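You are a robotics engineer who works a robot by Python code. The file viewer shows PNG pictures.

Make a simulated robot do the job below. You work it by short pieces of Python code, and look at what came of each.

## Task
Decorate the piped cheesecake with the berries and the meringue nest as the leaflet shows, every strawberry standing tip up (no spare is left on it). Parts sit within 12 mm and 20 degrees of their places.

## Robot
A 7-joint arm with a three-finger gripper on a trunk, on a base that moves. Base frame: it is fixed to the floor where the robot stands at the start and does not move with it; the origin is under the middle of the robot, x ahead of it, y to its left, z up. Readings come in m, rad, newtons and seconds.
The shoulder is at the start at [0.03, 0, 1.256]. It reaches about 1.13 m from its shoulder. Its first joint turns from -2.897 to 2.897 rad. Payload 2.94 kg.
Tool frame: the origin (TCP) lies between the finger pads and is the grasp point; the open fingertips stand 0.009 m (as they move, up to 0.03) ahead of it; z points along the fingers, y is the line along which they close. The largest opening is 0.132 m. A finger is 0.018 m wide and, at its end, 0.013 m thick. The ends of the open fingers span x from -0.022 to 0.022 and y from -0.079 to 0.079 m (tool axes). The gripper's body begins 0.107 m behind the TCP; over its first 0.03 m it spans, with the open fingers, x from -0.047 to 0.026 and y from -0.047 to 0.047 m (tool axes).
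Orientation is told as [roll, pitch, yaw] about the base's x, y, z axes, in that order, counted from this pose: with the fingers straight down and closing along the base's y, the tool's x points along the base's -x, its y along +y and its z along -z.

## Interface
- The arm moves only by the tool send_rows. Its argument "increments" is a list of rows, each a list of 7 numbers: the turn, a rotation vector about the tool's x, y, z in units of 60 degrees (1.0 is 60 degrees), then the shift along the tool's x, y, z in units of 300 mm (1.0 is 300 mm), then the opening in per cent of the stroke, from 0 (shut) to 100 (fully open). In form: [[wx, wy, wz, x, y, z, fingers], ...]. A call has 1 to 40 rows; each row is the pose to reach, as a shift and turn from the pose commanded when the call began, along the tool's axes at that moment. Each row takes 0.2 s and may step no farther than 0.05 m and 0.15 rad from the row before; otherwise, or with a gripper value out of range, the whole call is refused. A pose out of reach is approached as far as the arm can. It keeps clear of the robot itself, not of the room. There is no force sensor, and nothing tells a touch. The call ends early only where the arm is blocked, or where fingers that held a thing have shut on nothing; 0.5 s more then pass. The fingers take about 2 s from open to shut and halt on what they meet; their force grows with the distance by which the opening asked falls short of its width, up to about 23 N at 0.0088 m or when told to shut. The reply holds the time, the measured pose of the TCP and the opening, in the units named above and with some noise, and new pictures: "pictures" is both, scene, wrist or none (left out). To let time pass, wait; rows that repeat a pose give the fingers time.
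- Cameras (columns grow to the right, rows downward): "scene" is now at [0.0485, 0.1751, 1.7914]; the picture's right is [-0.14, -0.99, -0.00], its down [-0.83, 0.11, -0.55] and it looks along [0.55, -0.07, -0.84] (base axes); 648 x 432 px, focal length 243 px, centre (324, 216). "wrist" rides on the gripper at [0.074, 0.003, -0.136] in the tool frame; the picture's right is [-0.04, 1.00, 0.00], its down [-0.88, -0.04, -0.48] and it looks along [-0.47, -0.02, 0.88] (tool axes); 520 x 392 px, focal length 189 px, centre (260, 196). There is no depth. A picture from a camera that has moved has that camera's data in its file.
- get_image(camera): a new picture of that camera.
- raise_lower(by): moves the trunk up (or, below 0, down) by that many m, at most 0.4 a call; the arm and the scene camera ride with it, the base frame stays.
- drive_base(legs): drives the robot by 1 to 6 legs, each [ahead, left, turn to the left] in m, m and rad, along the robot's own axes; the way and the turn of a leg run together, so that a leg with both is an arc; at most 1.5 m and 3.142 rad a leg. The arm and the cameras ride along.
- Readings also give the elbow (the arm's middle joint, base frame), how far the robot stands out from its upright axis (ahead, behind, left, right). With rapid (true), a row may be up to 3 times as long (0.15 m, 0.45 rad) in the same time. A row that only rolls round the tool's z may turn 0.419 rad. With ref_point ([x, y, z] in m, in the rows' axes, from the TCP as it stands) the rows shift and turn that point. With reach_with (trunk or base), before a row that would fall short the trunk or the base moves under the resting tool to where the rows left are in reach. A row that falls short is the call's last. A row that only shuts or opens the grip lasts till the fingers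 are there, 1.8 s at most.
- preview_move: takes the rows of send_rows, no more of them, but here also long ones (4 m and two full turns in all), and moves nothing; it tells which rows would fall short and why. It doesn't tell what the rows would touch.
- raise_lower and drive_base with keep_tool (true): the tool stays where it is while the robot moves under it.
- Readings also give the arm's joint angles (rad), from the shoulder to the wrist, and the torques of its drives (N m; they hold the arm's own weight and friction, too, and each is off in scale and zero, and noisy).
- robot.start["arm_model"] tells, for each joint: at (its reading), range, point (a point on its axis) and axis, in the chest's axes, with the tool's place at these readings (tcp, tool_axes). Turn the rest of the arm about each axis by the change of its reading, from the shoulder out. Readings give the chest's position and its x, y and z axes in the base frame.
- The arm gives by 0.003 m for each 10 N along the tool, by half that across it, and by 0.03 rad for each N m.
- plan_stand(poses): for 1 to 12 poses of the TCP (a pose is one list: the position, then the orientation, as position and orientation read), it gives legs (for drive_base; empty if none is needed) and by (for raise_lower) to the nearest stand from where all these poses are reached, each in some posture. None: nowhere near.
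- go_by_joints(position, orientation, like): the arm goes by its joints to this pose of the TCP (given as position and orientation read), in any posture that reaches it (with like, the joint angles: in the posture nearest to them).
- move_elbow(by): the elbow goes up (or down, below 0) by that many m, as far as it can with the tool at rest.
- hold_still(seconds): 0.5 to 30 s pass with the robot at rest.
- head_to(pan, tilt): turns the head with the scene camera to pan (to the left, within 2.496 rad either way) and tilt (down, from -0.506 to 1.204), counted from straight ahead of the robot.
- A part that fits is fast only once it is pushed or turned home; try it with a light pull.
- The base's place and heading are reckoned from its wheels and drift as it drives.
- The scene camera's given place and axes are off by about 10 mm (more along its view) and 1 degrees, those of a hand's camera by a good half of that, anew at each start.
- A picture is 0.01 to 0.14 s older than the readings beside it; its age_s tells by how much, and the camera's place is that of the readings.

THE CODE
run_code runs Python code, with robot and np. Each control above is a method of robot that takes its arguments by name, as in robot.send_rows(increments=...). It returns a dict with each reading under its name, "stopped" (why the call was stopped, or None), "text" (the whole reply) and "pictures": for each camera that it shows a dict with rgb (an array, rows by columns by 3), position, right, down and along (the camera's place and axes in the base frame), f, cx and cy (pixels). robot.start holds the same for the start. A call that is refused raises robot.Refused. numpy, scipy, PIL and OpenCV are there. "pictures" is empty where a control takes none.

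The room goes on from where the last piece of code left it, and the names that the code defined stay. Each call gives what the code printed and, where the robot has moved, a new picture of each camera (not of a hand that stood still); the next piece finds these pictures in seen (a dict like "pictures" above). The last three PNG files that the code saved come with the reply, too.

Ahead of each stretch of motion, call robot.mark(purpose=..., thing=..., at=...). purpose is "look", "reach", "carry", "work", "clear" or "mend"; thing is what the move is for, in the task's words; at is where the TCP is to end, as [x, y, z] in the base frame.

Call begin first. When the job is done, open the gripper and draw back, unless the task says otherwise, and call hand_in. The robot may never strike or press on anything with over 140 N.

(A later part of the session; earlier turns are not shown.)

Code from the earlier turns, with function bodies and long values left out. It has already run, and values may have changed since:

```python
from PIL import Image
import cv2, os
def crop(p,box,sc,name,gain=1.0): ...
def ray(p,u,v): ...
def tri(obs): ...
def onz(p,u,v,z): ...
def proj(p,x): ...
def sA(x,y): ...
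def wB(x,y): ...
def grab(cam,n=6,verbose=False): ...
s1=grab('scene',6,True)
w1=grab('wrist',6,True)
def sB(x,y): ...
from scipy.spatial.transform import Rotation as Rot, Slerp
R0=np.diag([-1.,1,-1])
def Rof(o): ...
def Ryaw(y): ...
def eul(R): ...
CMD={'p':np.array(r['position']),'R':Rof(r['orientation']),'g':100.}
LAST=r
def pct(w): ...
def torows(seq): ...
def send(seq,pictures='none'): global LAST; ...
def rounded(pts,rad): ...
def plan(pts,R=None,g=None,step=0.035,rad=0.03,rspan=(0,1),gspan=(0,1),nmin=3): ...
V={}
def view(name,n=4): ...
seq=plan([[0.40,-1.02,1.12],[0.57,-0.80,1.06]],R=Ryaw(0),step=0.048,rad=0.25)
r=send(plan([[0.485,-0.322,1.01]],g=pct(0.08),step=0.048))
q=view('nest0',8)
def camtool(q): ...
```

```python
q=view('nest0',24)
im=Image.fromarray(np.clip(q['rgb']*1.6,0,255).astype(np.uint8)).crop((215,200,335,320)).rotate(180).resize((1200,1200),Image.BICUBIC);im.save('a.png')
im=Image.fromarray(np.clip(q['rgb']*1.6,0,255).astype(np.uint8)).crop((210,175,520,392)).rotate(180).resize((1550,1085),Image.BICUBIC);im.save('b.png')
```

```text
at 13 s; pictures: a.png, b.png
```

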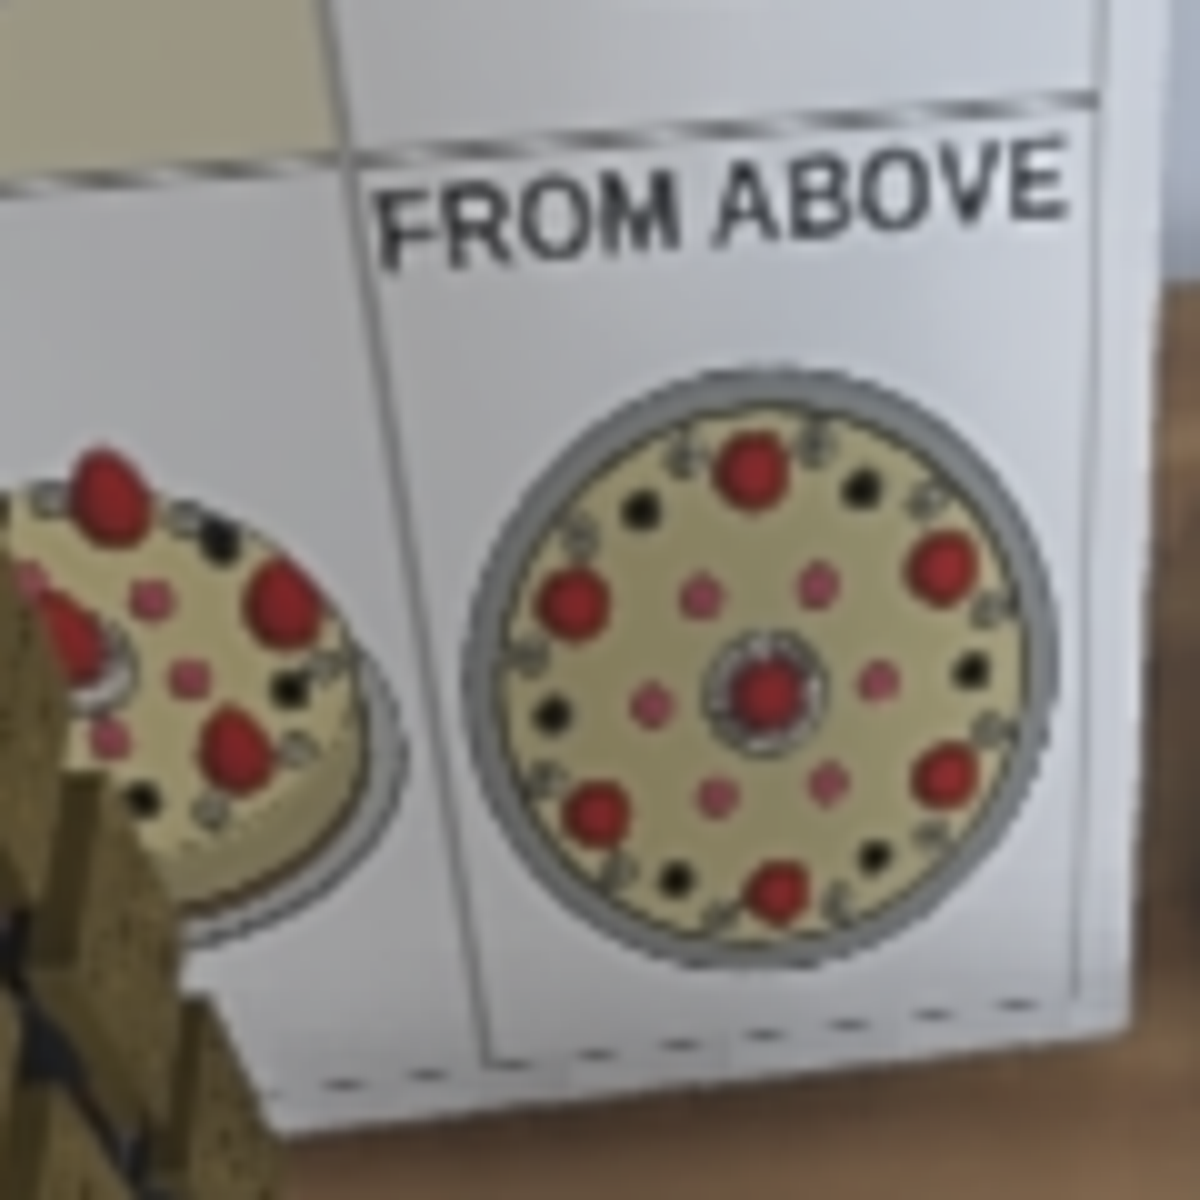

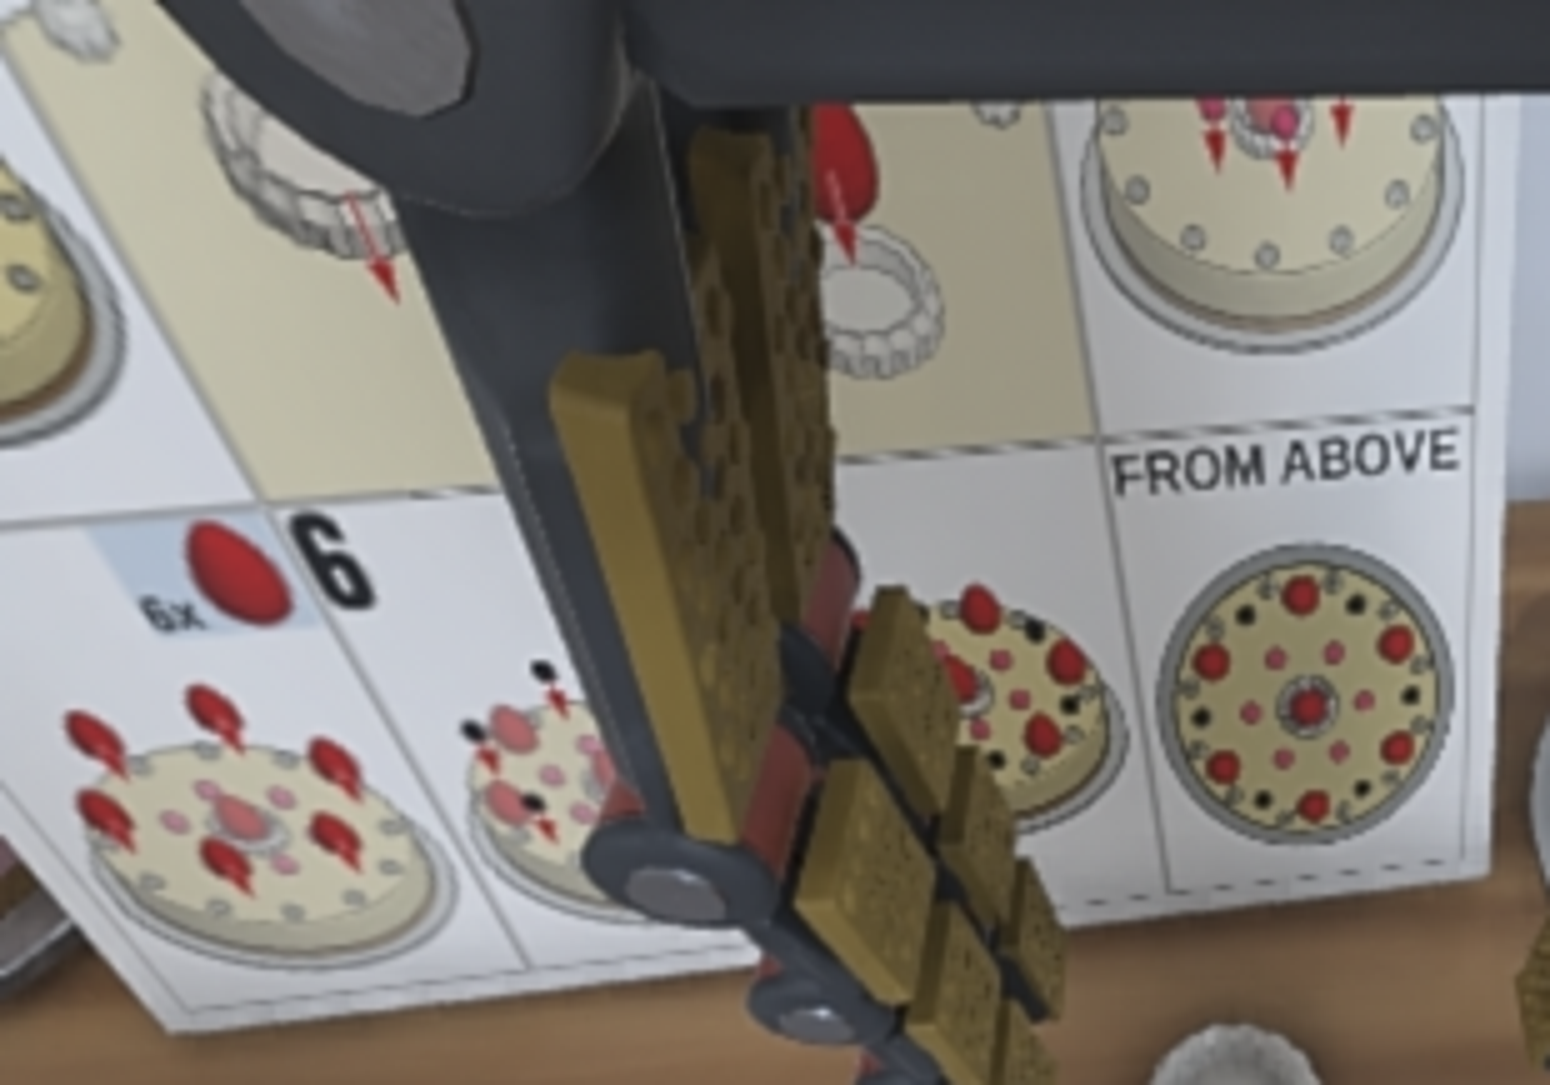

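```python
from scipy.optimize import least_squares
st={90:(752,470),30:(942,569),-30:(945,776),-90:(778,892),-150:(596,815),150:(573,604)}
bl={60:(861,489),0:(970,671),-60:(875,856),-120:(676,879),180:(552,714),120:(642,510)}
ra={60:(818,586),0:(878,682),-60:(828,783),-120:(717,797),180:(652,705),120:(702,596)}
ro={75:(815,446),45:(928,499),15:(992,608),-15:(990,732),-45:(932,836),-75:(838,903),-105:(720,914),-135:(617,873),-165:(545,777),165:(529,657),135:(580,535),105:(684,458)}
def Hap(h,x):
    H=np.r_[h,1].reshape(3,3);y=H@np.r_[x,1];return y[:2]/y[2]
def res(x):
    o=[]
    for D,rr in [(ro,1),(st,x[8]),(bl,x[9]),(ra,x[10])]:
        for a,uv in D.items():o+=list(Hap(x[:8],rr*np.array([np.cos(np.radians(a)),np.sin(np.radians(a))]))-uv)
    return o
f=least_squares(res,[240,0,765,0,-240,690,0,0,.9,.9,.5]);print(f.x[8:],np.abs(f.fun).max(),Hap(f.x[:8],[0,0]))
Hi=np.linalg.inv(np.r_[f.x[:8],1].reshape(3,3))
for n,uv in [('cake',(500,700)),('cake',(1024,670)),('cake',(765,404)),('cake',(765,945)),('plate',(464,700)),('plate',(1057,660)),('nest',(704,697)),('nest',(828,690))]:
    y=Hi@np.r_[uv,1];print(n,np.linalg.norm(y[:2]/y[2]))
# features in the three wrist views (2.7x pixels)
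OBS={'tray0':{'B1':(813,334),'B2':(742,353),'B3':(667,480),'B4':(830,608),'B5':(623,609),'B6':(638,656),'R1':(831,407),'R2':(835,467),'R3':(817,528),'R4':(566,499),'R5':(586,551),'R6':(684,609),'d1':(1267,314),'d2':(1300,376),'tfr':(471,245),'tbr':(603,697),
 'P0':(1174,271),'P1':(1288,256),'P2':(1361,302),'P3':(1371,386),'P4':(1326,475),'P5':(1249,546),'P10':(1000,428),'P11':(1066,338)},
'cake0':{'B1':(402,403),'B2':(340,420),'B3':(312,536),'B4':(516,655),'R1':(447,468),'R4':(221,553),'R5':(259,601),'d1':(786,392),'d2':(843,450),'d3':(665,560),'d4':(762,618),'tfr':(64,319),
 'P0':(674,355),'P1':(776,342),'P2':(866,383),'P3':(911,459),'P4':(904,539),'P5':(859,604),'P6':(791,640),'P7':(714,648),'P8':(642,624),'P9':(589,571),'P10':(569,496),'P11':(597,415),'N':(1156,313)},
'nest0':{'B4':(218,756),'B6':(65,793),'R1':(81,593),'R3':(152,691),'d1':(340,545),'d2':(421,594),'d3':(290,689),'P0':(205,514),'P1':(302,502),'P2':(411,541),'P5':(496,729),'P8':(289,746),'P9':(213,700),'P10':(162,636),'P11':(157,567),'N':(739,457)}}
names=sorted({n for v in OBS.values() for n in v})
X={}
for n in names:
    ob=[(V[k],o[n][0]/2.7,o[n][1]/2.7) for k,o in OBS.items() if n in o]
    if len(ob)>1:
        X[n],e=tri(ob);print(n,X[n],np.round(np.array(e)*1000,1))
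```

```text
[0.885  0.8935 0.4839] 2.9854301722477885 [765.5352 693.4398]
cake 1.111520314633523
cake 1.1160015778502264
cake 1.1301373537740538
cake 1.1336313543027527
plate 1.2590506677382436
plate 1.2599796439206565
nest 0.26117995593994264
nest 0.2670073719525764
B1 [ 0.5404 -0.7346  0.8865] [0.5 0.5]
B2 [ 0.5492 -0.7756  0.8857] [0.6 0.6]
B3 [ 0.6279 -0.8259  0.8844] [0.8 0.8]
B4 [ 0.7396 -0.7098  0.883 ] [1.4 1.4 1. ]
B6 [ 0.783  -0.8617  0.8811] [1. 1.]
N [ 0.5096 -0.3035  0.8813] [0.2 0.2]
P0 [ 0.5143 -0.5692  0.9219] [1.  1.3 0.8]
P1 [ 0.5099 -0.5182  0.9224] [1.4 1.6 1. ]
P10 [ 0.5898 -0.6346  0.9206] [1.1 1.6 0.9]
P11 [ 0.5436 -0.6117  0.9208] [0.9 1.8 1.3]
P2 [ 0.5323 -0.4717  0.9227] [1.2 1.7 0.9]
P3 [ 0.5737 -0.445   0.9255] [0.8 0.8]
P4 [ 0.6246 -0.4411  0.9248] [1.2 1.2]
P5 [ 0.6726 -0.4612  0.9217] [1.9 0.9 1.3]
P8 [ 0.6856 -0.6035  0.918 ] [0.5 0.5]
P9 [ 0.6422 -0.6325  0.9183] [0.5 0.5]
R1 [ 0.5841 -0.7206  0.8825] [1.1 1.6 0.8]
R3 [ 0.6707 -0.7232  0.8817] [0.5 0.5]
R4 [ 0.6394 -0.8959  0.8827] [0.9 0.9]
R5 [ 0.6811 -0.8886  0.8824] [1. 1.]
d1 [ 0.536  -0.5119  0.9187] [1.4 1.6 0.8]
d2 [ 0.5686 -0.4794  0.9188] [1.4 1.4 1. ]
d3 [ 0.6383 -0.5848  0.9146] [0.4 0.4]
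tfr [ 0.4875 -0.9279  0.8662] [0.2 0.2]
at 13 s; pictures: none, as the robot has not moved
```

```python
from PIL import ImageDraw
ct=np.mean([camtool(V[k])[0] for k in V],0);cr=Rot.from_rotvec(np.mean([camtool(V[k])[1] for k in V],0)).as_matrix()
print(ct,cr)
TC={'position':ct,'right':cr[:,0],'down':cr[:,1],'along':cr[:,2],'f':188.9,'cx':260.,'cy':196.}
def zoom(p,box,sc,pts=(),gain=1.6,lines=(),grid=0):
    im=Image.fromarray(np.clip(p['rgb'].astype(float)*gain,0,255).astype(np.uint8)).crop(box);im=im.resize((int(im.width*sc),int(im.height*sc)),Image.BICUBIC);d=ImageDraw.Draw(im)
    T=lambda uv:((uv[0]-box[0])*sc,(uv[1]-box[1])*sc)
    for uv in pts:
        x,y=T(uv);d.line([x-4,y,x+4,y],fill=(0,255,0));d.line([x,y-4,x,y+4],fill=(0,255,0))
    for l in lines:d.line([T(uv) for uv in l],fill=(0,255,255))
    if grid:
        for u in range(-(-box[0]//grid)*grid,box[2],grid):d.line([T((u,box[1])),(T((u,box[1]))[0],8)],fill=(255,255,0));d.text((T((u,0))[0]+2,8),str(u),fill=(255,255,0))
        for v in range(-(-box[1]//grid)*grid,box[3],grid):d.line([T((box[0],v)),(8,T((0,v))[1])],fill=(255,255,0));d.text((10,T((0,v))[1]-5),str(v),fill=(255,255,0))
    return im
def hcat(ims):
    W=Image.new('RGB',(sum(i.width for i in ims),max(i.height for i in ims)));x=0
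    for i in ims:W.paste(i,(x,0));x+=i.width
    return W
def tips(w,z):
    L=[]
    for x0,x1,s in [(-.009,.009,-1),(-.022,-.004,1),(.004,.022,1)]:
        L.append(np.array([[x0,s*w/2,z],[x1,s*w/2,z],[x1,s*(w/2+.013),z],[x0,s*(w/2+.013),z],[x0,s*w/2,z]]))
    return L
ln=[proj(TC,l) for l in tips(0.132,0.009)]
hcat([zoom(w1,(135,170,195,250),11,lines=ln,grid=10,gain=1.9),zoom(V['cake0'],(330,155,395,240),11,lines=ln,grid=10,gain=1.9)]).save('a.png')
ln=[proj(TC,l) for l in tips(0.0805,0.024)]
hcat([zoom(V['nest0'],(175,160,235,240),11,lines=ln,grid=10,gain=2.1),zoom(V['nest0'],(295,150,360,235),11,lines=ln,grid=10,gain=2.1)]).save('b.png')
```

```text
[ 0.0734  0.0036 -0.1362] [[-0.0417 -0.8782 -0.4765]
 [ 0.9991 -0.0371 -0.0191]
 [-0.0009 -0.4769  0.879 ]]
at 13 s; pictures: a.png, b.png
```

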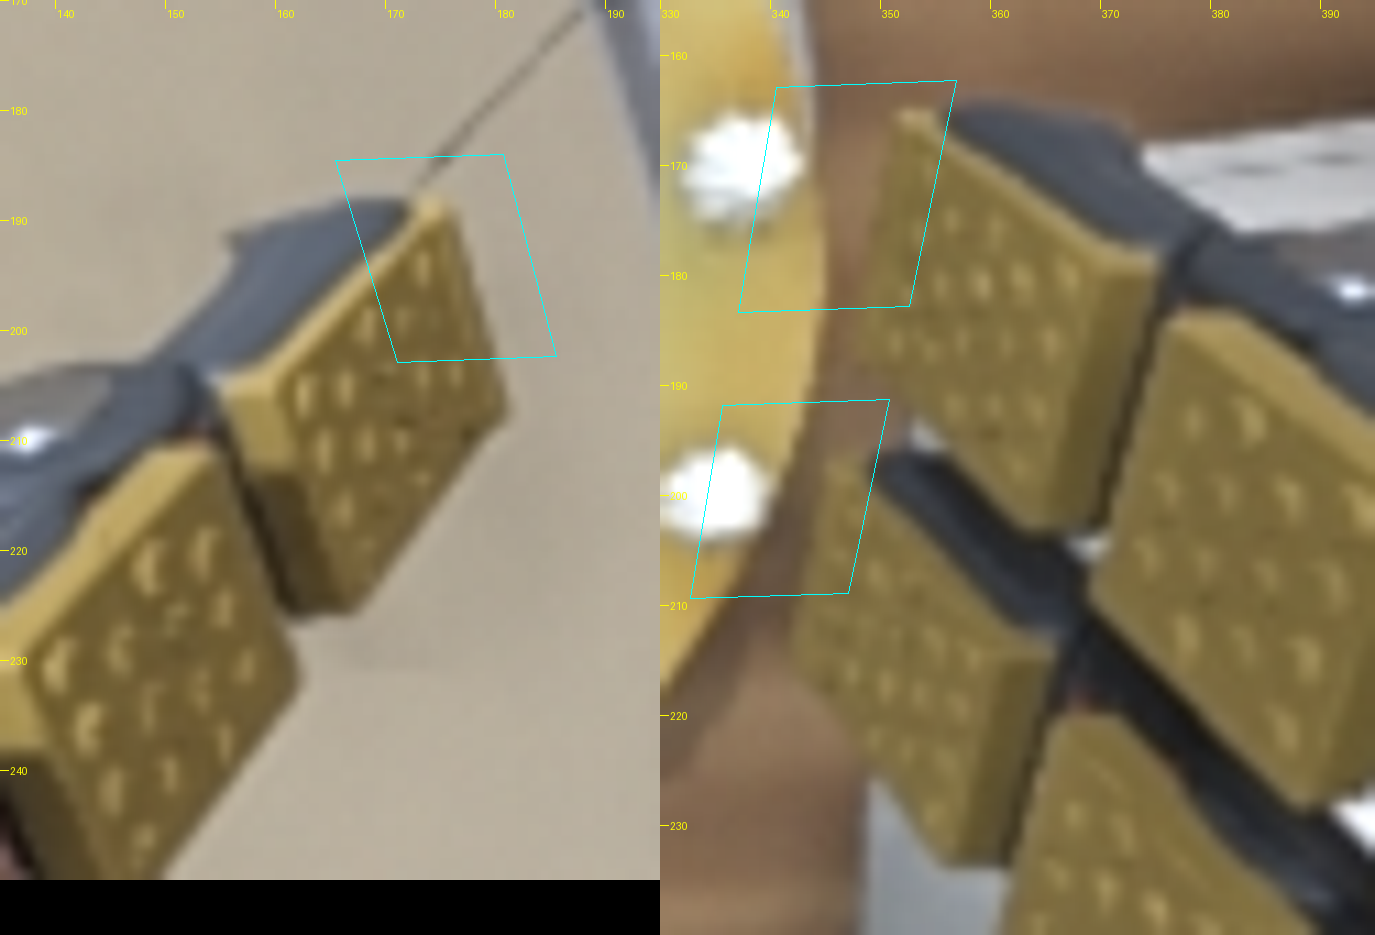

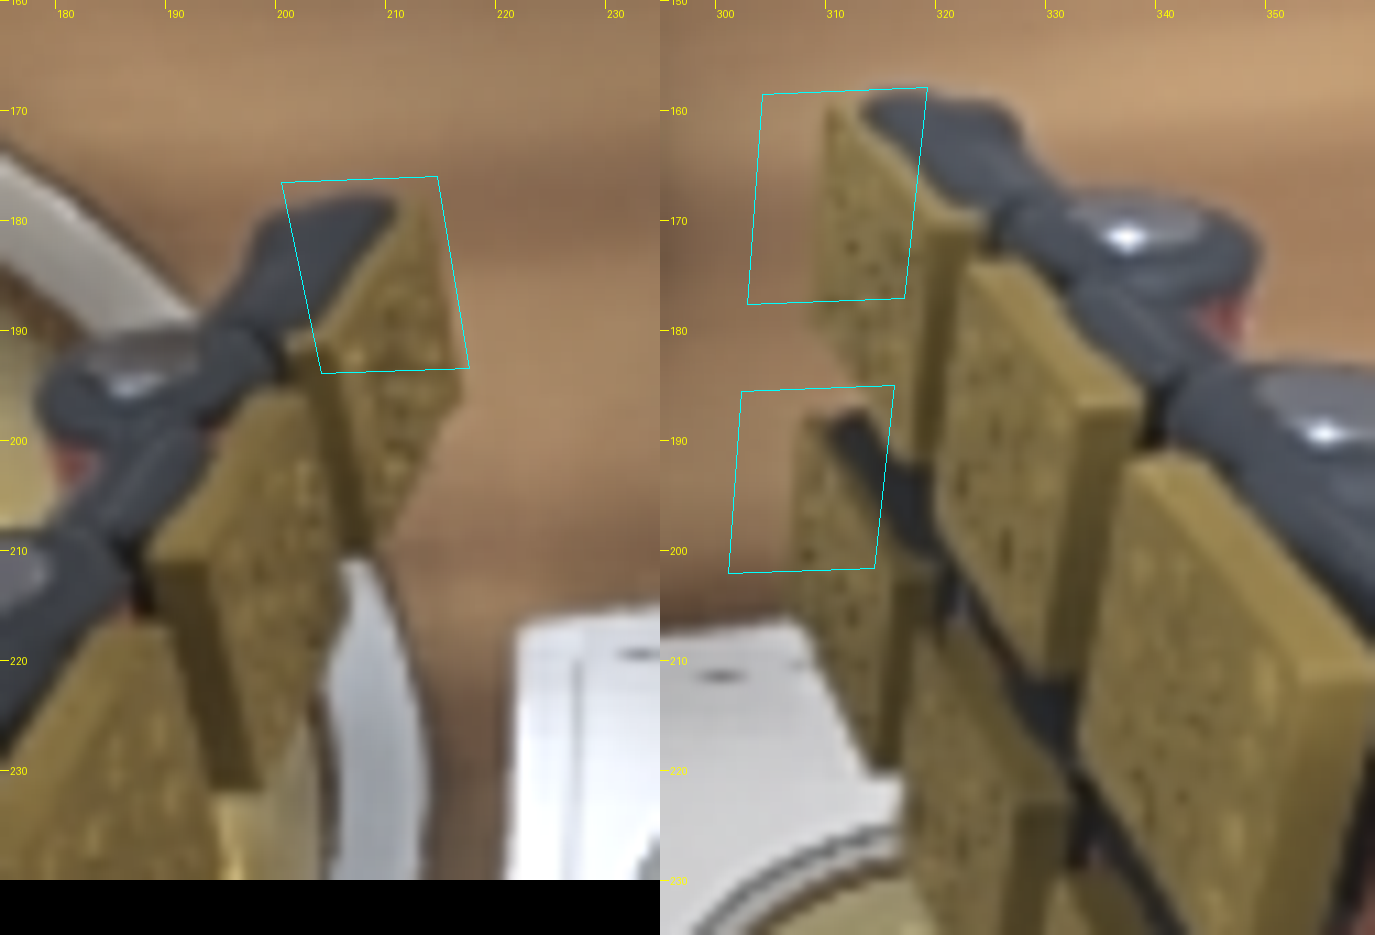

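```python
FO={0.132:[(176.1,188.5),(181.4,207.7),(351.6,165.2),(348.0,186.4),(345,197),(341.8,215)],0.0805:[(214.3,178.0),(217.4,196.2),(310.1,159.4),(308.6,179.5),(307.7,187.9),(306.6,204.5)]}
def fpts(w,z):return np.array([[.009,-w/2,z],[-.009,-w/2,z],[.022,w/2,z],[.004,w/2,z],[-.004,w/2,z],[-.022,w/2,z]])
def corr(q,dr,dt,pn=np.zeros(6),fs=1):
    C=np.stack([q['right'],q['down'],q['along']],1);Rt=C@cr.T
    C2=Rot.from_rotvec(pn[3:]).as_matrix()@C@Rot.from_rotvec(dr).as_matrix()
    o=dict(q);o.update(position=q['position']+Rt@dt+pn[:3],right=C2[:,0],down=C2[:,1],along=C2[:,2],f=q['f']*fs);return o
O2={k:{n:np.array(uv)/2.7 for n,uv in o.items()} for k,o in OBS.items()}
def BA(O2,X0,usef=False):
    ks=list(O2);ns=[n for n in X0 if sum(n in O2[k] for k in ks)>1]
    def res(x):
        dr,dt,z8,fs=x[:3],x[3:6],x[6],1+x[7];pn=x[8:8+6*len(ks)].reshape(-1,6);P=x[8+6*len(ks):].reshape(-1,3)
        o=[dr/0.01,dt/0.006,[x[7]/(0.02 if usef else 1e-5)],(pn/np.array([.0005]*3+[.0015]*3)).ravel()]
        for i,k in enumerate(ks):
            c=corr(V[k],dr,dt,pn[i],fs);ii=[j for j,n in enumerate(ns) if n in O2[k]]
            o.append(((proj(c,P[ii])-np.array([O2[k][ns[j]] for j in ii]))/0.4).ravel())
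        c=corr(TC,dr,dt,fs=fs)
        o.append(((proj(c,fpts(.132,.009))-FO[.132])/0.7).ravel());o.append(((proj(c,fpts(.0805,z8))-FO[.0805])/0.7).ravel())
        for pre in 'PdBR':
            z=np.array([P[j,2] for j,n in enumerate(ns) if n[0]==pre]);o.append((z-z.mean())/0.0007)
        return np.concatenate(o)
    f=least_squares(res,np.r_[np.zeros(6),.024,0,np.zeros(6*len(ks)),np.array([X0[n] for n in ns]).ravel()],x_scale=0.001,loss='soft_l1')
    x=f.x;print('dr',x[:3],'dt',x[3:6],'z8',x[6],'fs',x[7],'rms',np.sqrt(np.mean(f.fun**2)));print(x[8:8+6*len(ks)].reshape(-1,6))
    c=corr(TC,x[:3],x[3:6],fs=1+x[7]);print((proj(c,fpts(.132,.009))-FO[.132]).ravel(),(proj(c,fpts(.0805,x[6]))-FO[.0805]).ravel())
    return x,dict(zip(ns,x[8+6*len(ks):].reshape(-1,3))),dict(zip(ks,x[8:8+6*len(ks)].reshape(-1,6)))
xf,Xf,_=BA(O2,X,True)
x,X2,PN=BA(O2,X)
for n in X2:print(n,X2[n],Xf[n])
```

```text
dr [-0.0068 -0.0065 -0.0013] dt [-0.0018 -0.0011  0.0138] z8 0.02674645256197942 fs 0.004334436065862028 rms 0.4082394526475294
[[-0.0003 -0.0002 -0.0003 -0.0007  0.0007  0.001 ]
 [ 0.0003  0.0003  0.0002  0.0003 -0.0008  0.0004]
 [-0.     -0.0001  0.0001 -0.0001 -0.     -0.0009]]
[ 0.0566 -0.459   0.3893 -0.0203  0.0635  0.0619 -0.764   1.1559  0.4328 -0.3646 -0.1035  0.4487] [-0.1741 -0.3466 -0.065  -0.0924  0.2153 -0.3478 -0.0574 -0.0489  0.1142 -0.0671 -0.3072  0.8388]
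dr [-0.0053 -0.0066 -0.0013] dt [-0.0023 -0.0011  0.0143] z8 0.026767302218858556 fs 2.1336842950020413e-09 rms 0.4101128049095764
[[-0.0003 -0.0002 -0.0003 -0.0007  0.0007  0.0009]
 [ 0.0003  0.0003  0.0002  0.0004 -0.0008  0.0004]
 [-0.     -0.0001  0.0001 -0.0001 -0.     -0.0009]]
[ 0.0494 -0.4736  0.3905 -0.018   0.0866  0.0198 -0.7504  1.1408  0.4429 -0.3701 -0.1002  0.4606] [-0.1497 -0.3342 -0.0392 -0.0752  0.1936 -0.3443 -0.0802 -0.0364  0.091  -0.0517 -0.3309  0.859 ]
B1 [ 0.5442 -0.7383  0.8723] [ 0.5448 -0.7383  0.8718]
B2 [ 0.5528 -0.7792  0.8723] [ 0.5534 -0.7792  0.8717]
B3 [ 0.6313 -0.8293  0.8722] [ 0.632  -0.8293  0.8717]
B4 [ 0.7421 -0.7136  0.8722] [ 0.7428 -0.7136  0.8716]
B6 [ 0.7836 -0.8647  0.8724] [ 0.7844 -0.8647  0.8718]
N [ 0.514  -0.3067  0.8662] [ 0.5146 -0.3067  0.8656]
P0 [ 0.5178 -0.5732  0.9079] [ 0.5182 -0.5732  0.9075]
P1 [ 0.5136 -0.5221  0.908 ] [ 0.514  -0.5221  0.9076]
P10 [ 0.593  -0.6385  0.9079] [ 0.5935 -0.6385  0.9075]
P11 [ 0.5469 -0.6156  0.9075] [ 0.5474 -0.6156  0.9071]
P2 [ 0.5361 -0.4755  0.9078] [ 0.5365 -0.4755  0.9074]
P3 [ 0.5784 -0.4465  0.9077] [ 0.5788 -0.4465  0.9073]
P4 [ 0.6295 -0.4429  0.9077] [ 0.63   -0.443   0.9073]
P5 [ 0.6764 -0.4651  0.9078] [ 0.6769 -0.4652  0.9074]
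P8 [ 0.6874 -0.606   0.9079] [ 0.6879 -0.606   0.9075]
P9 [ 0.6442 -0.6348  0.908 ] [ 0.6447 -0.6348  0.9076]
R1 [ 0.5872 -0.7243  0.8708] [ 0.5878 -0.7243  0.8703]
R3 [ 0.6728 -0.7275  0.8709] [ 0.6735 -0.7275  0.8703]
R4 [ 0.6427 -0.8992  0.871 ] [ 0.6433 -0.8992  0.8705]
R5 [ 0.6843 -0.8919  0.871 ] [ 0.685  -0.8919  0.8704]
d1 [ 0.5398 -0.5158  0.9043] [ 0.5402 -0.5158  0.9039]
d2 [ 0.5723 -0.4832  0.9044] [ 0.5728 -0.4833  0.904 ]
d3 [ 0.6404 -0.5872  0.9043] [ 0.641  -0.5873  0.9039]
tfr [ 0.491 -0.931  0.854] [ 0.4916 -0.931   0.8534]
at 13 s; pictures: none, as the robot has not moved
```

```python
DR,DT=x[:3].copy(),x[3:6].copy()
C={k:corr(V[k],DR,DT,PN[k]) for k in PN};TCc=corr(TC,DR,DT)
ros=np.array([onz(C['cake0'],*O2['cake0']['P%d'%i],0.9078) for i in range(12)])
def rr(x):
    a=x[3]-np.radians(30)*np.arange(12);return (np.c_[x[0]+x[2]*np.cos(a),x[1]+x[2]*np.sin(a)]-ros[:,:2]).ravel()
f=least_squares(rr,[.61,-.54,.1,3.5]);CK=f.x;print(CK,np.degrees(CK[3])%30,np.abs(f.fun).max())
zoom(C['nest0'],(0,165,130,315),7,gain=1.8,grid=10).save('a.png')
zoom(C['cake0'],(20,110,220,280),6,gain=1.5,grid=10).save('b.png')
zoom(C['tray0'],(170,85,335,265),6,gain=1.6,grid=10).save('c.png')
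```

```text
[ 0.6114 -0.5405  0.0995  3.4787] 19.31235159281519 0.0006088805867301428
at 13 s; pictures: a.png, b.png, c.png
```

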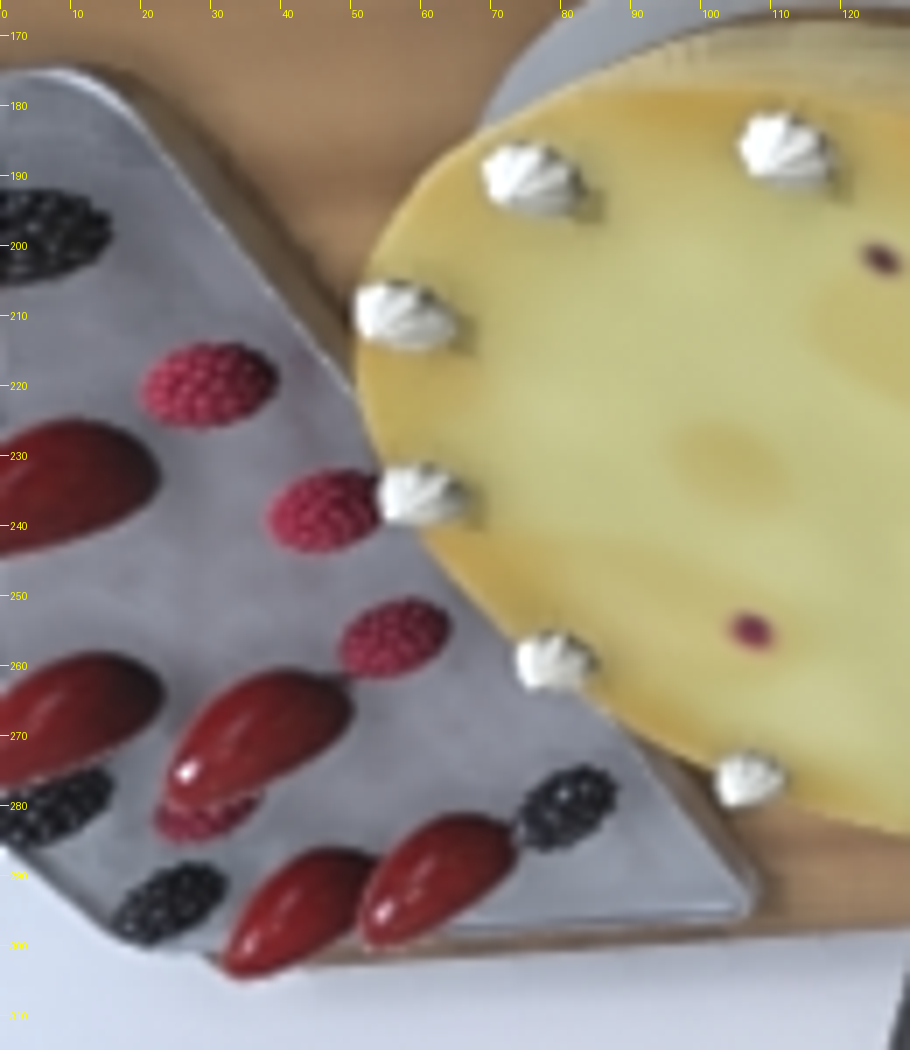

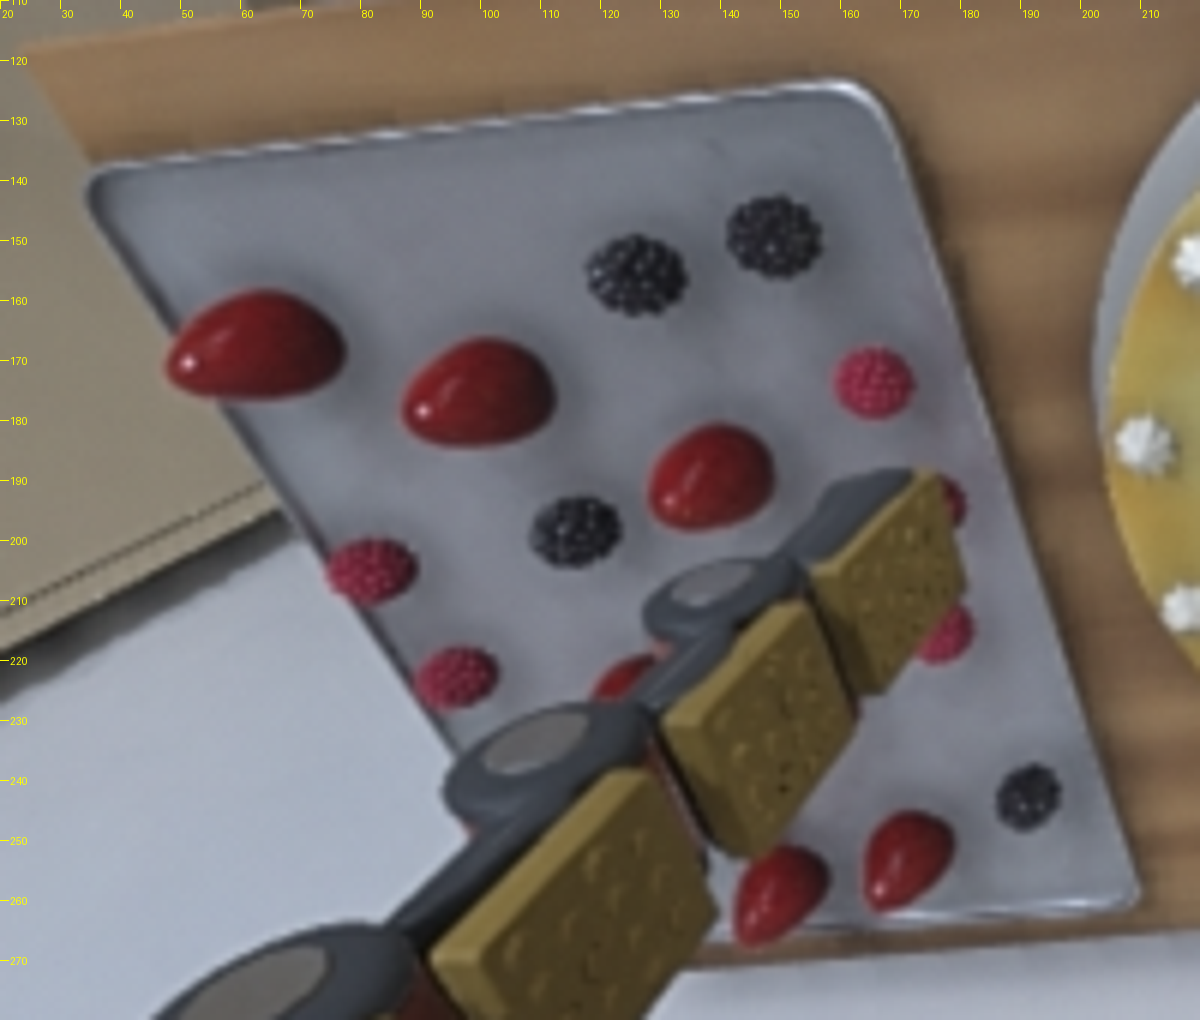

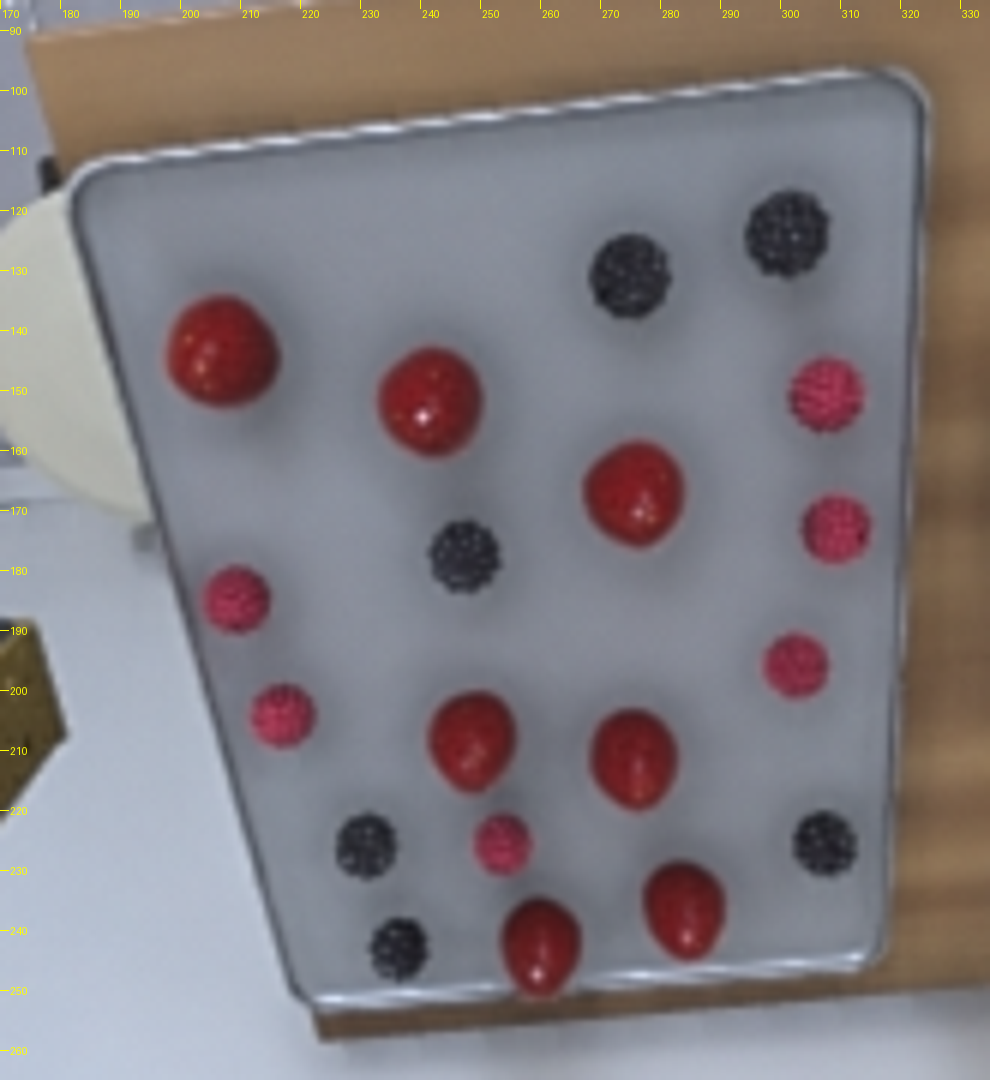

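```python
from scipy import ndimage as ni
ANG=np.linspace(0,2*np.pi,24,endpoint=False);DIRS=np.c_[np.cos(ANG),np.sin(ANG)]
def sil(q,uv,kind,rad=22,up=5):
    u0,v0=max(int(uv[0])-rad,0),max(int(uv[1])-rad,0)
    a=q['rgb'][v0:int(uv[1])+rad,u0:int(uv[0])+rad].astype(np.float32)
    a=cv2.resize(a,None,fx=up,fy=up,interpolation=cv2.INTER_CUBIC);G=a[...,1]
    cu,cv_=int((uv[0]-u0)*up),int((uv[1]-v0)*up)
    fg=np.median(G[cv_-3*up:cv_+3*up,cu-3*up:cu+3*up]);bg=np.percentile(G,65)
    for it in range(2):
        m=ni.binary_fill_holes(G<(fg+bg)/2);lab,_=ni.label(m);m=lab==lab[cv_,cu]
        d=ni.distance_transform_edt(~m);bg=np.median(G[(d>1.5*up)&(d<2.5*up)])
    vv,uu=np.nonzero(m&~ni.binary_erosion(m));return np.c_[(uu+.5)/up+u0,(vv+.5)/up+v0]
def supp(P):return (P@DIRS.T).max(0)
TH=np.linspace(0,2*np.pi,36,endpoint=False)
def body(xy,zs,rs):return np.stack([xy[0]+np.outer(rs,np.cos(TH)),xy[1]+np.outer(rs,np.sin(TH)),np.outer(zs,np.ones(36))],-1).reshape(-1,3)
def sprof(p):
    z0,H,R,hm,rb,e=p;t=np.linspace(0,1,6);s=np.sin(np.linspace(0,np.pi/2,14))
    return np.r_[z0+hm*t,z0+hm+(H-hm)*s],np.r_[rb+(R-rb)*(1-(1-t)**2),R*np.maximum(1-s**2,1e-9)**e]
SO={'tray0':{'S1':(207,143.5),'S2':(241.7,152),'S3':(275.7,167),'S4':(248.7,208),'S5':(275.7,211),'S6':(260,242),'S7':(284,236)},'cake0':{'S1':(64,168),'S2':(100,175),'S3':(139,189),'S7':(171.5,253)}}
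SS={(k,n):supp(sil(C[k],uv,'S')) for k in SO for n,uv in SO[k].items()}
sn=list(SO['tray0'])
def rs_(x):
    zs,rs=sprof(x[:6]);xy=dict(zip(sn,x[6:].reshape(-1,2)))
    return np.concatenate([supp(proj(C[k],body(xy[n],zs,rs)))-s for (k,n),s in SS.items()]+[[(x[4]-.009)/0.004]])
f=least_squares(rs_,np.r_[.86,.045,.016,.013,.009,.6,np.array([onz(C['tray0'],*SO['tray0'][n],.878)[:2] for n in sn]).ravel()],x_scale=np.r_[[.001]*5,.1,[.001]*14],loss='soft_l1')
print(f.x[:6],np.sqrt(np.mean(f.fun**2)));SP=f.x[:6];POS=dict(zip(sn,f.x[6:].reshape(-1,2)))
def eprof(p):
    zc,a,R=p;t=np.linspace(-np.pi/2,np.pi/2,17);return zc+a*np.sin(t),R*np.cos(t)
EP={}
for pre,extra in [('B',['B1','B2','B3','B4']),('R',['R1'])]:
    bn=[pre+str(i) for i in range(1,7)]
    BS={('tray0',n):supp(sil(C['tray0'],O2['tray0'][n],pre,12)) for n in bn};BS.update({('cake0',n):supp(sil(C['cake0'],O2['cake0'][n],pre,14)) for n in extra})
    if pre=='R':BS[('nest0','R1')]=supp(sil(C['nest0'],O2['nest0']['R1'],pre,14))
    def rb_(x):
        zs,rs=eprof(x[:3]);xy=dict(zip(bn,x[3:].reshape(-1,2)))
        return np.concatenate([supp(proj(C[k],body(xy[n],zs,rs)))-s for (k,n),s in BS.items()])
    f=least_squares(rb_,np.r_[.872,.012,.011,np.array([onz(C['tray0'],*O2['tray0'][n],.872)[:2] for n in bn]).ravel()],x_scale=.001,loss='soft_l1')
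    print(pre,f.x[:3],np.sqrt(np.mean(f.fun**2)));EP[pre]=f.x[:3];POS.update(zip(bn,f.x[3:].reshape(-1,2)))
for n in POS:print(n,POS[n])
# table height from the wood's grain and edges
def samp(c,P):
    uv=proj(c,P);return np.stack([ni.map_coordinates(c['rgb'][...,i],[uv[:,1]-.5,uv[:,0]-.5],order=1) for i in range(3)],1)
def ortho(c,x0,x1,y0,y1,z,res=0.0005,gain=1.6):
    xs=np.arange(x1,x0,-res);ys=np.arange(y1,y0,-res);XX,YY=np.meshgrid(xs,ys,indexing='ij')
    uv=proj(c,np.c_[XX.ravel(),YY.ravel(),np.full(XX.size,z)]).reshape(*XX.shape,2).astype(np.float32)-.5
    return Image.fromarray(np.clip(cv2.remap(c['rgb'].astype(np.float32),uv[...,0],uv[...,1],cv2.INTER_CUBIC)*gain,0,255).astype(np.uint8))
print('table br',tri([(C['tray0'],170+319/6,85+1043/6),(C['cake0'],372/2.7,733/2.7)]), onz(C['tray0'],170+319/6,85+1043/6,.855),onz(C['cake0'],700/2.7,703/2.7,.855))
print('table fr',tri([(C['tray0'],170+24/6,85+37/6),(C['cake0'],20+20/6,110+46/6)]))
hcat([zoom(C['cake0'],(400,88,458,142),12,grid=10),zoom(C['nest0'],(248,143,300,197),12,grid=10,gain=2)]).save('a.png')
```

```text
[0.8604 0.0387 0.0143 0.0082 0.0097 0.6827] 2.6033145124957358
B [0.8716 0.0121 0.0106] 0.15280583639829418
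R [0.8704 0.0112 0.01  ] 0.16429399595364555
S1 [ 0.5689 -0.8895]
S2 [ 0.5851 -0.8342]
S3 [ 0.6141 -0.7779]
S4 [ 0.6954 -0.8305]
S5 [ 0.7044 -0.7787]
S6 [ 0.7913 -0.8157]
S7 [ 0.7674 -0.7614]
B1 [ 0.545 -0.738]
B2 [ 0.5539 -0.7788]
B3 [ 0.6317 -0.8282]
B4 [ 0.7435 -0.7133]
B5 [ 0.738  -0.8705]
B6 [ 0.7849 -0.864 ]
R1 [ 0.5882 -0.7241]
R2 [ 0.6282 -0.7184]
R3 [ 0.6739 -0.7272]
R4 [ 0.6437 -0.8994]
R5 [ 0.6851 -0.8914]
R6 [ 0.7398 -0.8236]
table br (array([ 0.8983, -0.9204,  0.8092]), [0.00043603103575047964, 0.00043603103575023933]) [ 0.849  -0.9055  0.855 ] [ 0.8189 -0.5741  0.855 ]
table fr (array([ 0.491 , -0.9321,  0.8534]), [0.00015748487378076844, 0.00015748487378084753])
at 13 s; pictures: a.png
```

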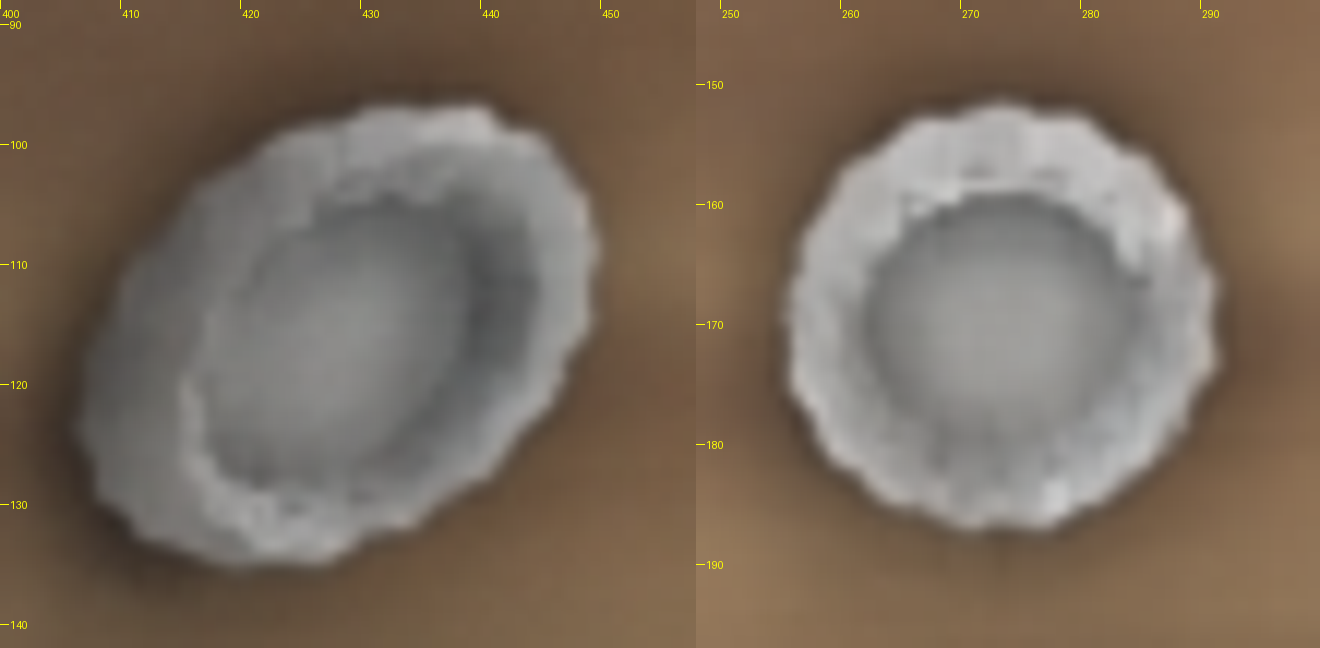

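```python
def cam(name,n=4):
    C[name]=corr(view(name,n),DR,DT);return C[name]
print(onz(C['nest0'],273.4,169.4,.865),onz(C['nest0'],255.5,169.8,.865),onz(C['nest0'],291.3,169,.865))
print('leaflet',onz(C['nest0'],222,217,.857),onz(C['nest0'],486,186,.857))
robot.mark(purpose="reach",thing="meringue nest",at=[0.514,-0.307,0.89])
r=send(plan([[0.514,-0.307,0.95],[0.514,-0.307,0.905]],g=pct(0.07),step=0.028))
c=cam('nest1',6)
zoom(c,(190,130,350,250),8,gain=2,grid=10,lines=[proj(TCc,l) for l in tips(r['opening'],.0285)]+[proj(c,body((.514,-.307),np.array([z]),np.array([.026]))) for z in (.858,.873)]).save('a.png')
```

```text
[ 0.5146 -0.3072  0.865 ] [ 0.5141 -0.3338  0.865 ] [ 0.515  -0.2807  0.865 ]
leaflet [ 0.603  -0.3981  0.857 ] [0.5585 0.0283 0.857 ]
t 14.8 pos [0.5131, -0.307, 0.9047] ori [-0.002, -0.002, -0.001] open 0.0702 err mm [-0.9  0.  -0.3]
at 15 s; pictures: scene, wrist, a.png
```

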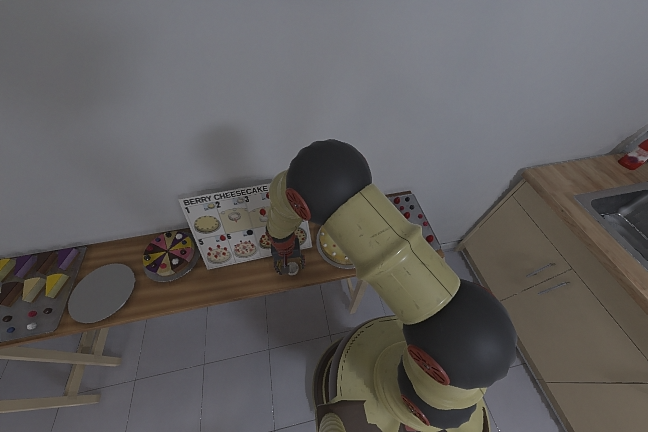

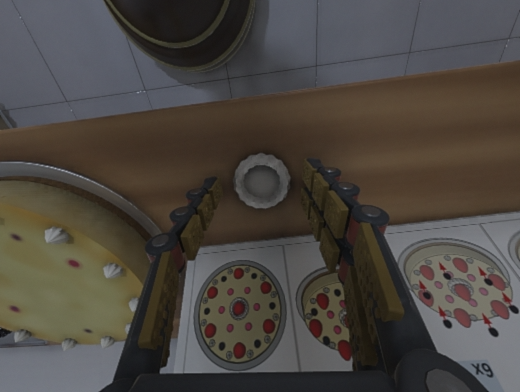

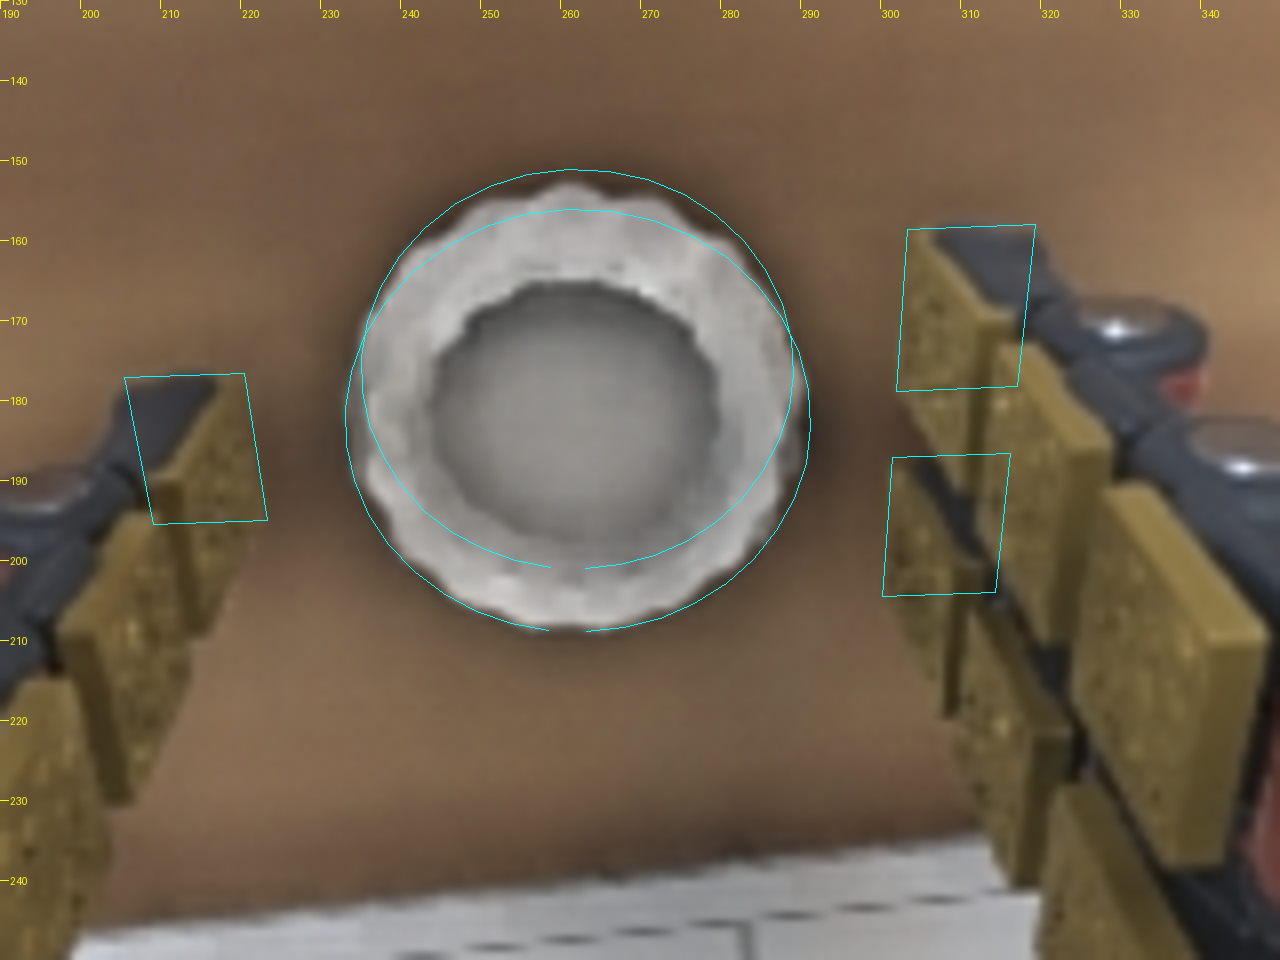

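```python
c=cam('nest1',16)
Image.fromarray(np.clip(c['rgb']*1.9,0,255).astype(np.uint8)).crop((180,255,300,375)).rotate(180).resize((1200,1200),Image.BICUBIC).save('b.png')
print(LAST['joint torques'])
def grip(seq,w,n=2):
    p,R,_=seq[-1] if seq else (CMD['p'],CMD['R'],0)
    return seq+[(p,R,pct(w))]*n
r=send(grip(plan([[0.5145,-0.3073,0.891]],step=0.008),0.047,2));print(r['joint torques'])
c=cam('nest2',4)
zoom(c,(190,130,350,250),6,gain=2,grid=10,lines=[proj(TCc,l) for l in tips(r['opening'],.03)]).save('a.png')
```

```text
[-1.73, -24.8, -16.98, -8.54, 0.15, -0.23, 0.13]
t 17.1 pos [0.5149, -0.307, 0.8921] ori [-0.002, -0.002, -0.001] open 0.05 err mm [0.4 0.3 1.1]
[-0.94, -25.81, -17.76, -8.43, 0.07, 0.0, 0.05]
at 17 s; pictures: scene, wrist, b.png, a.png
```

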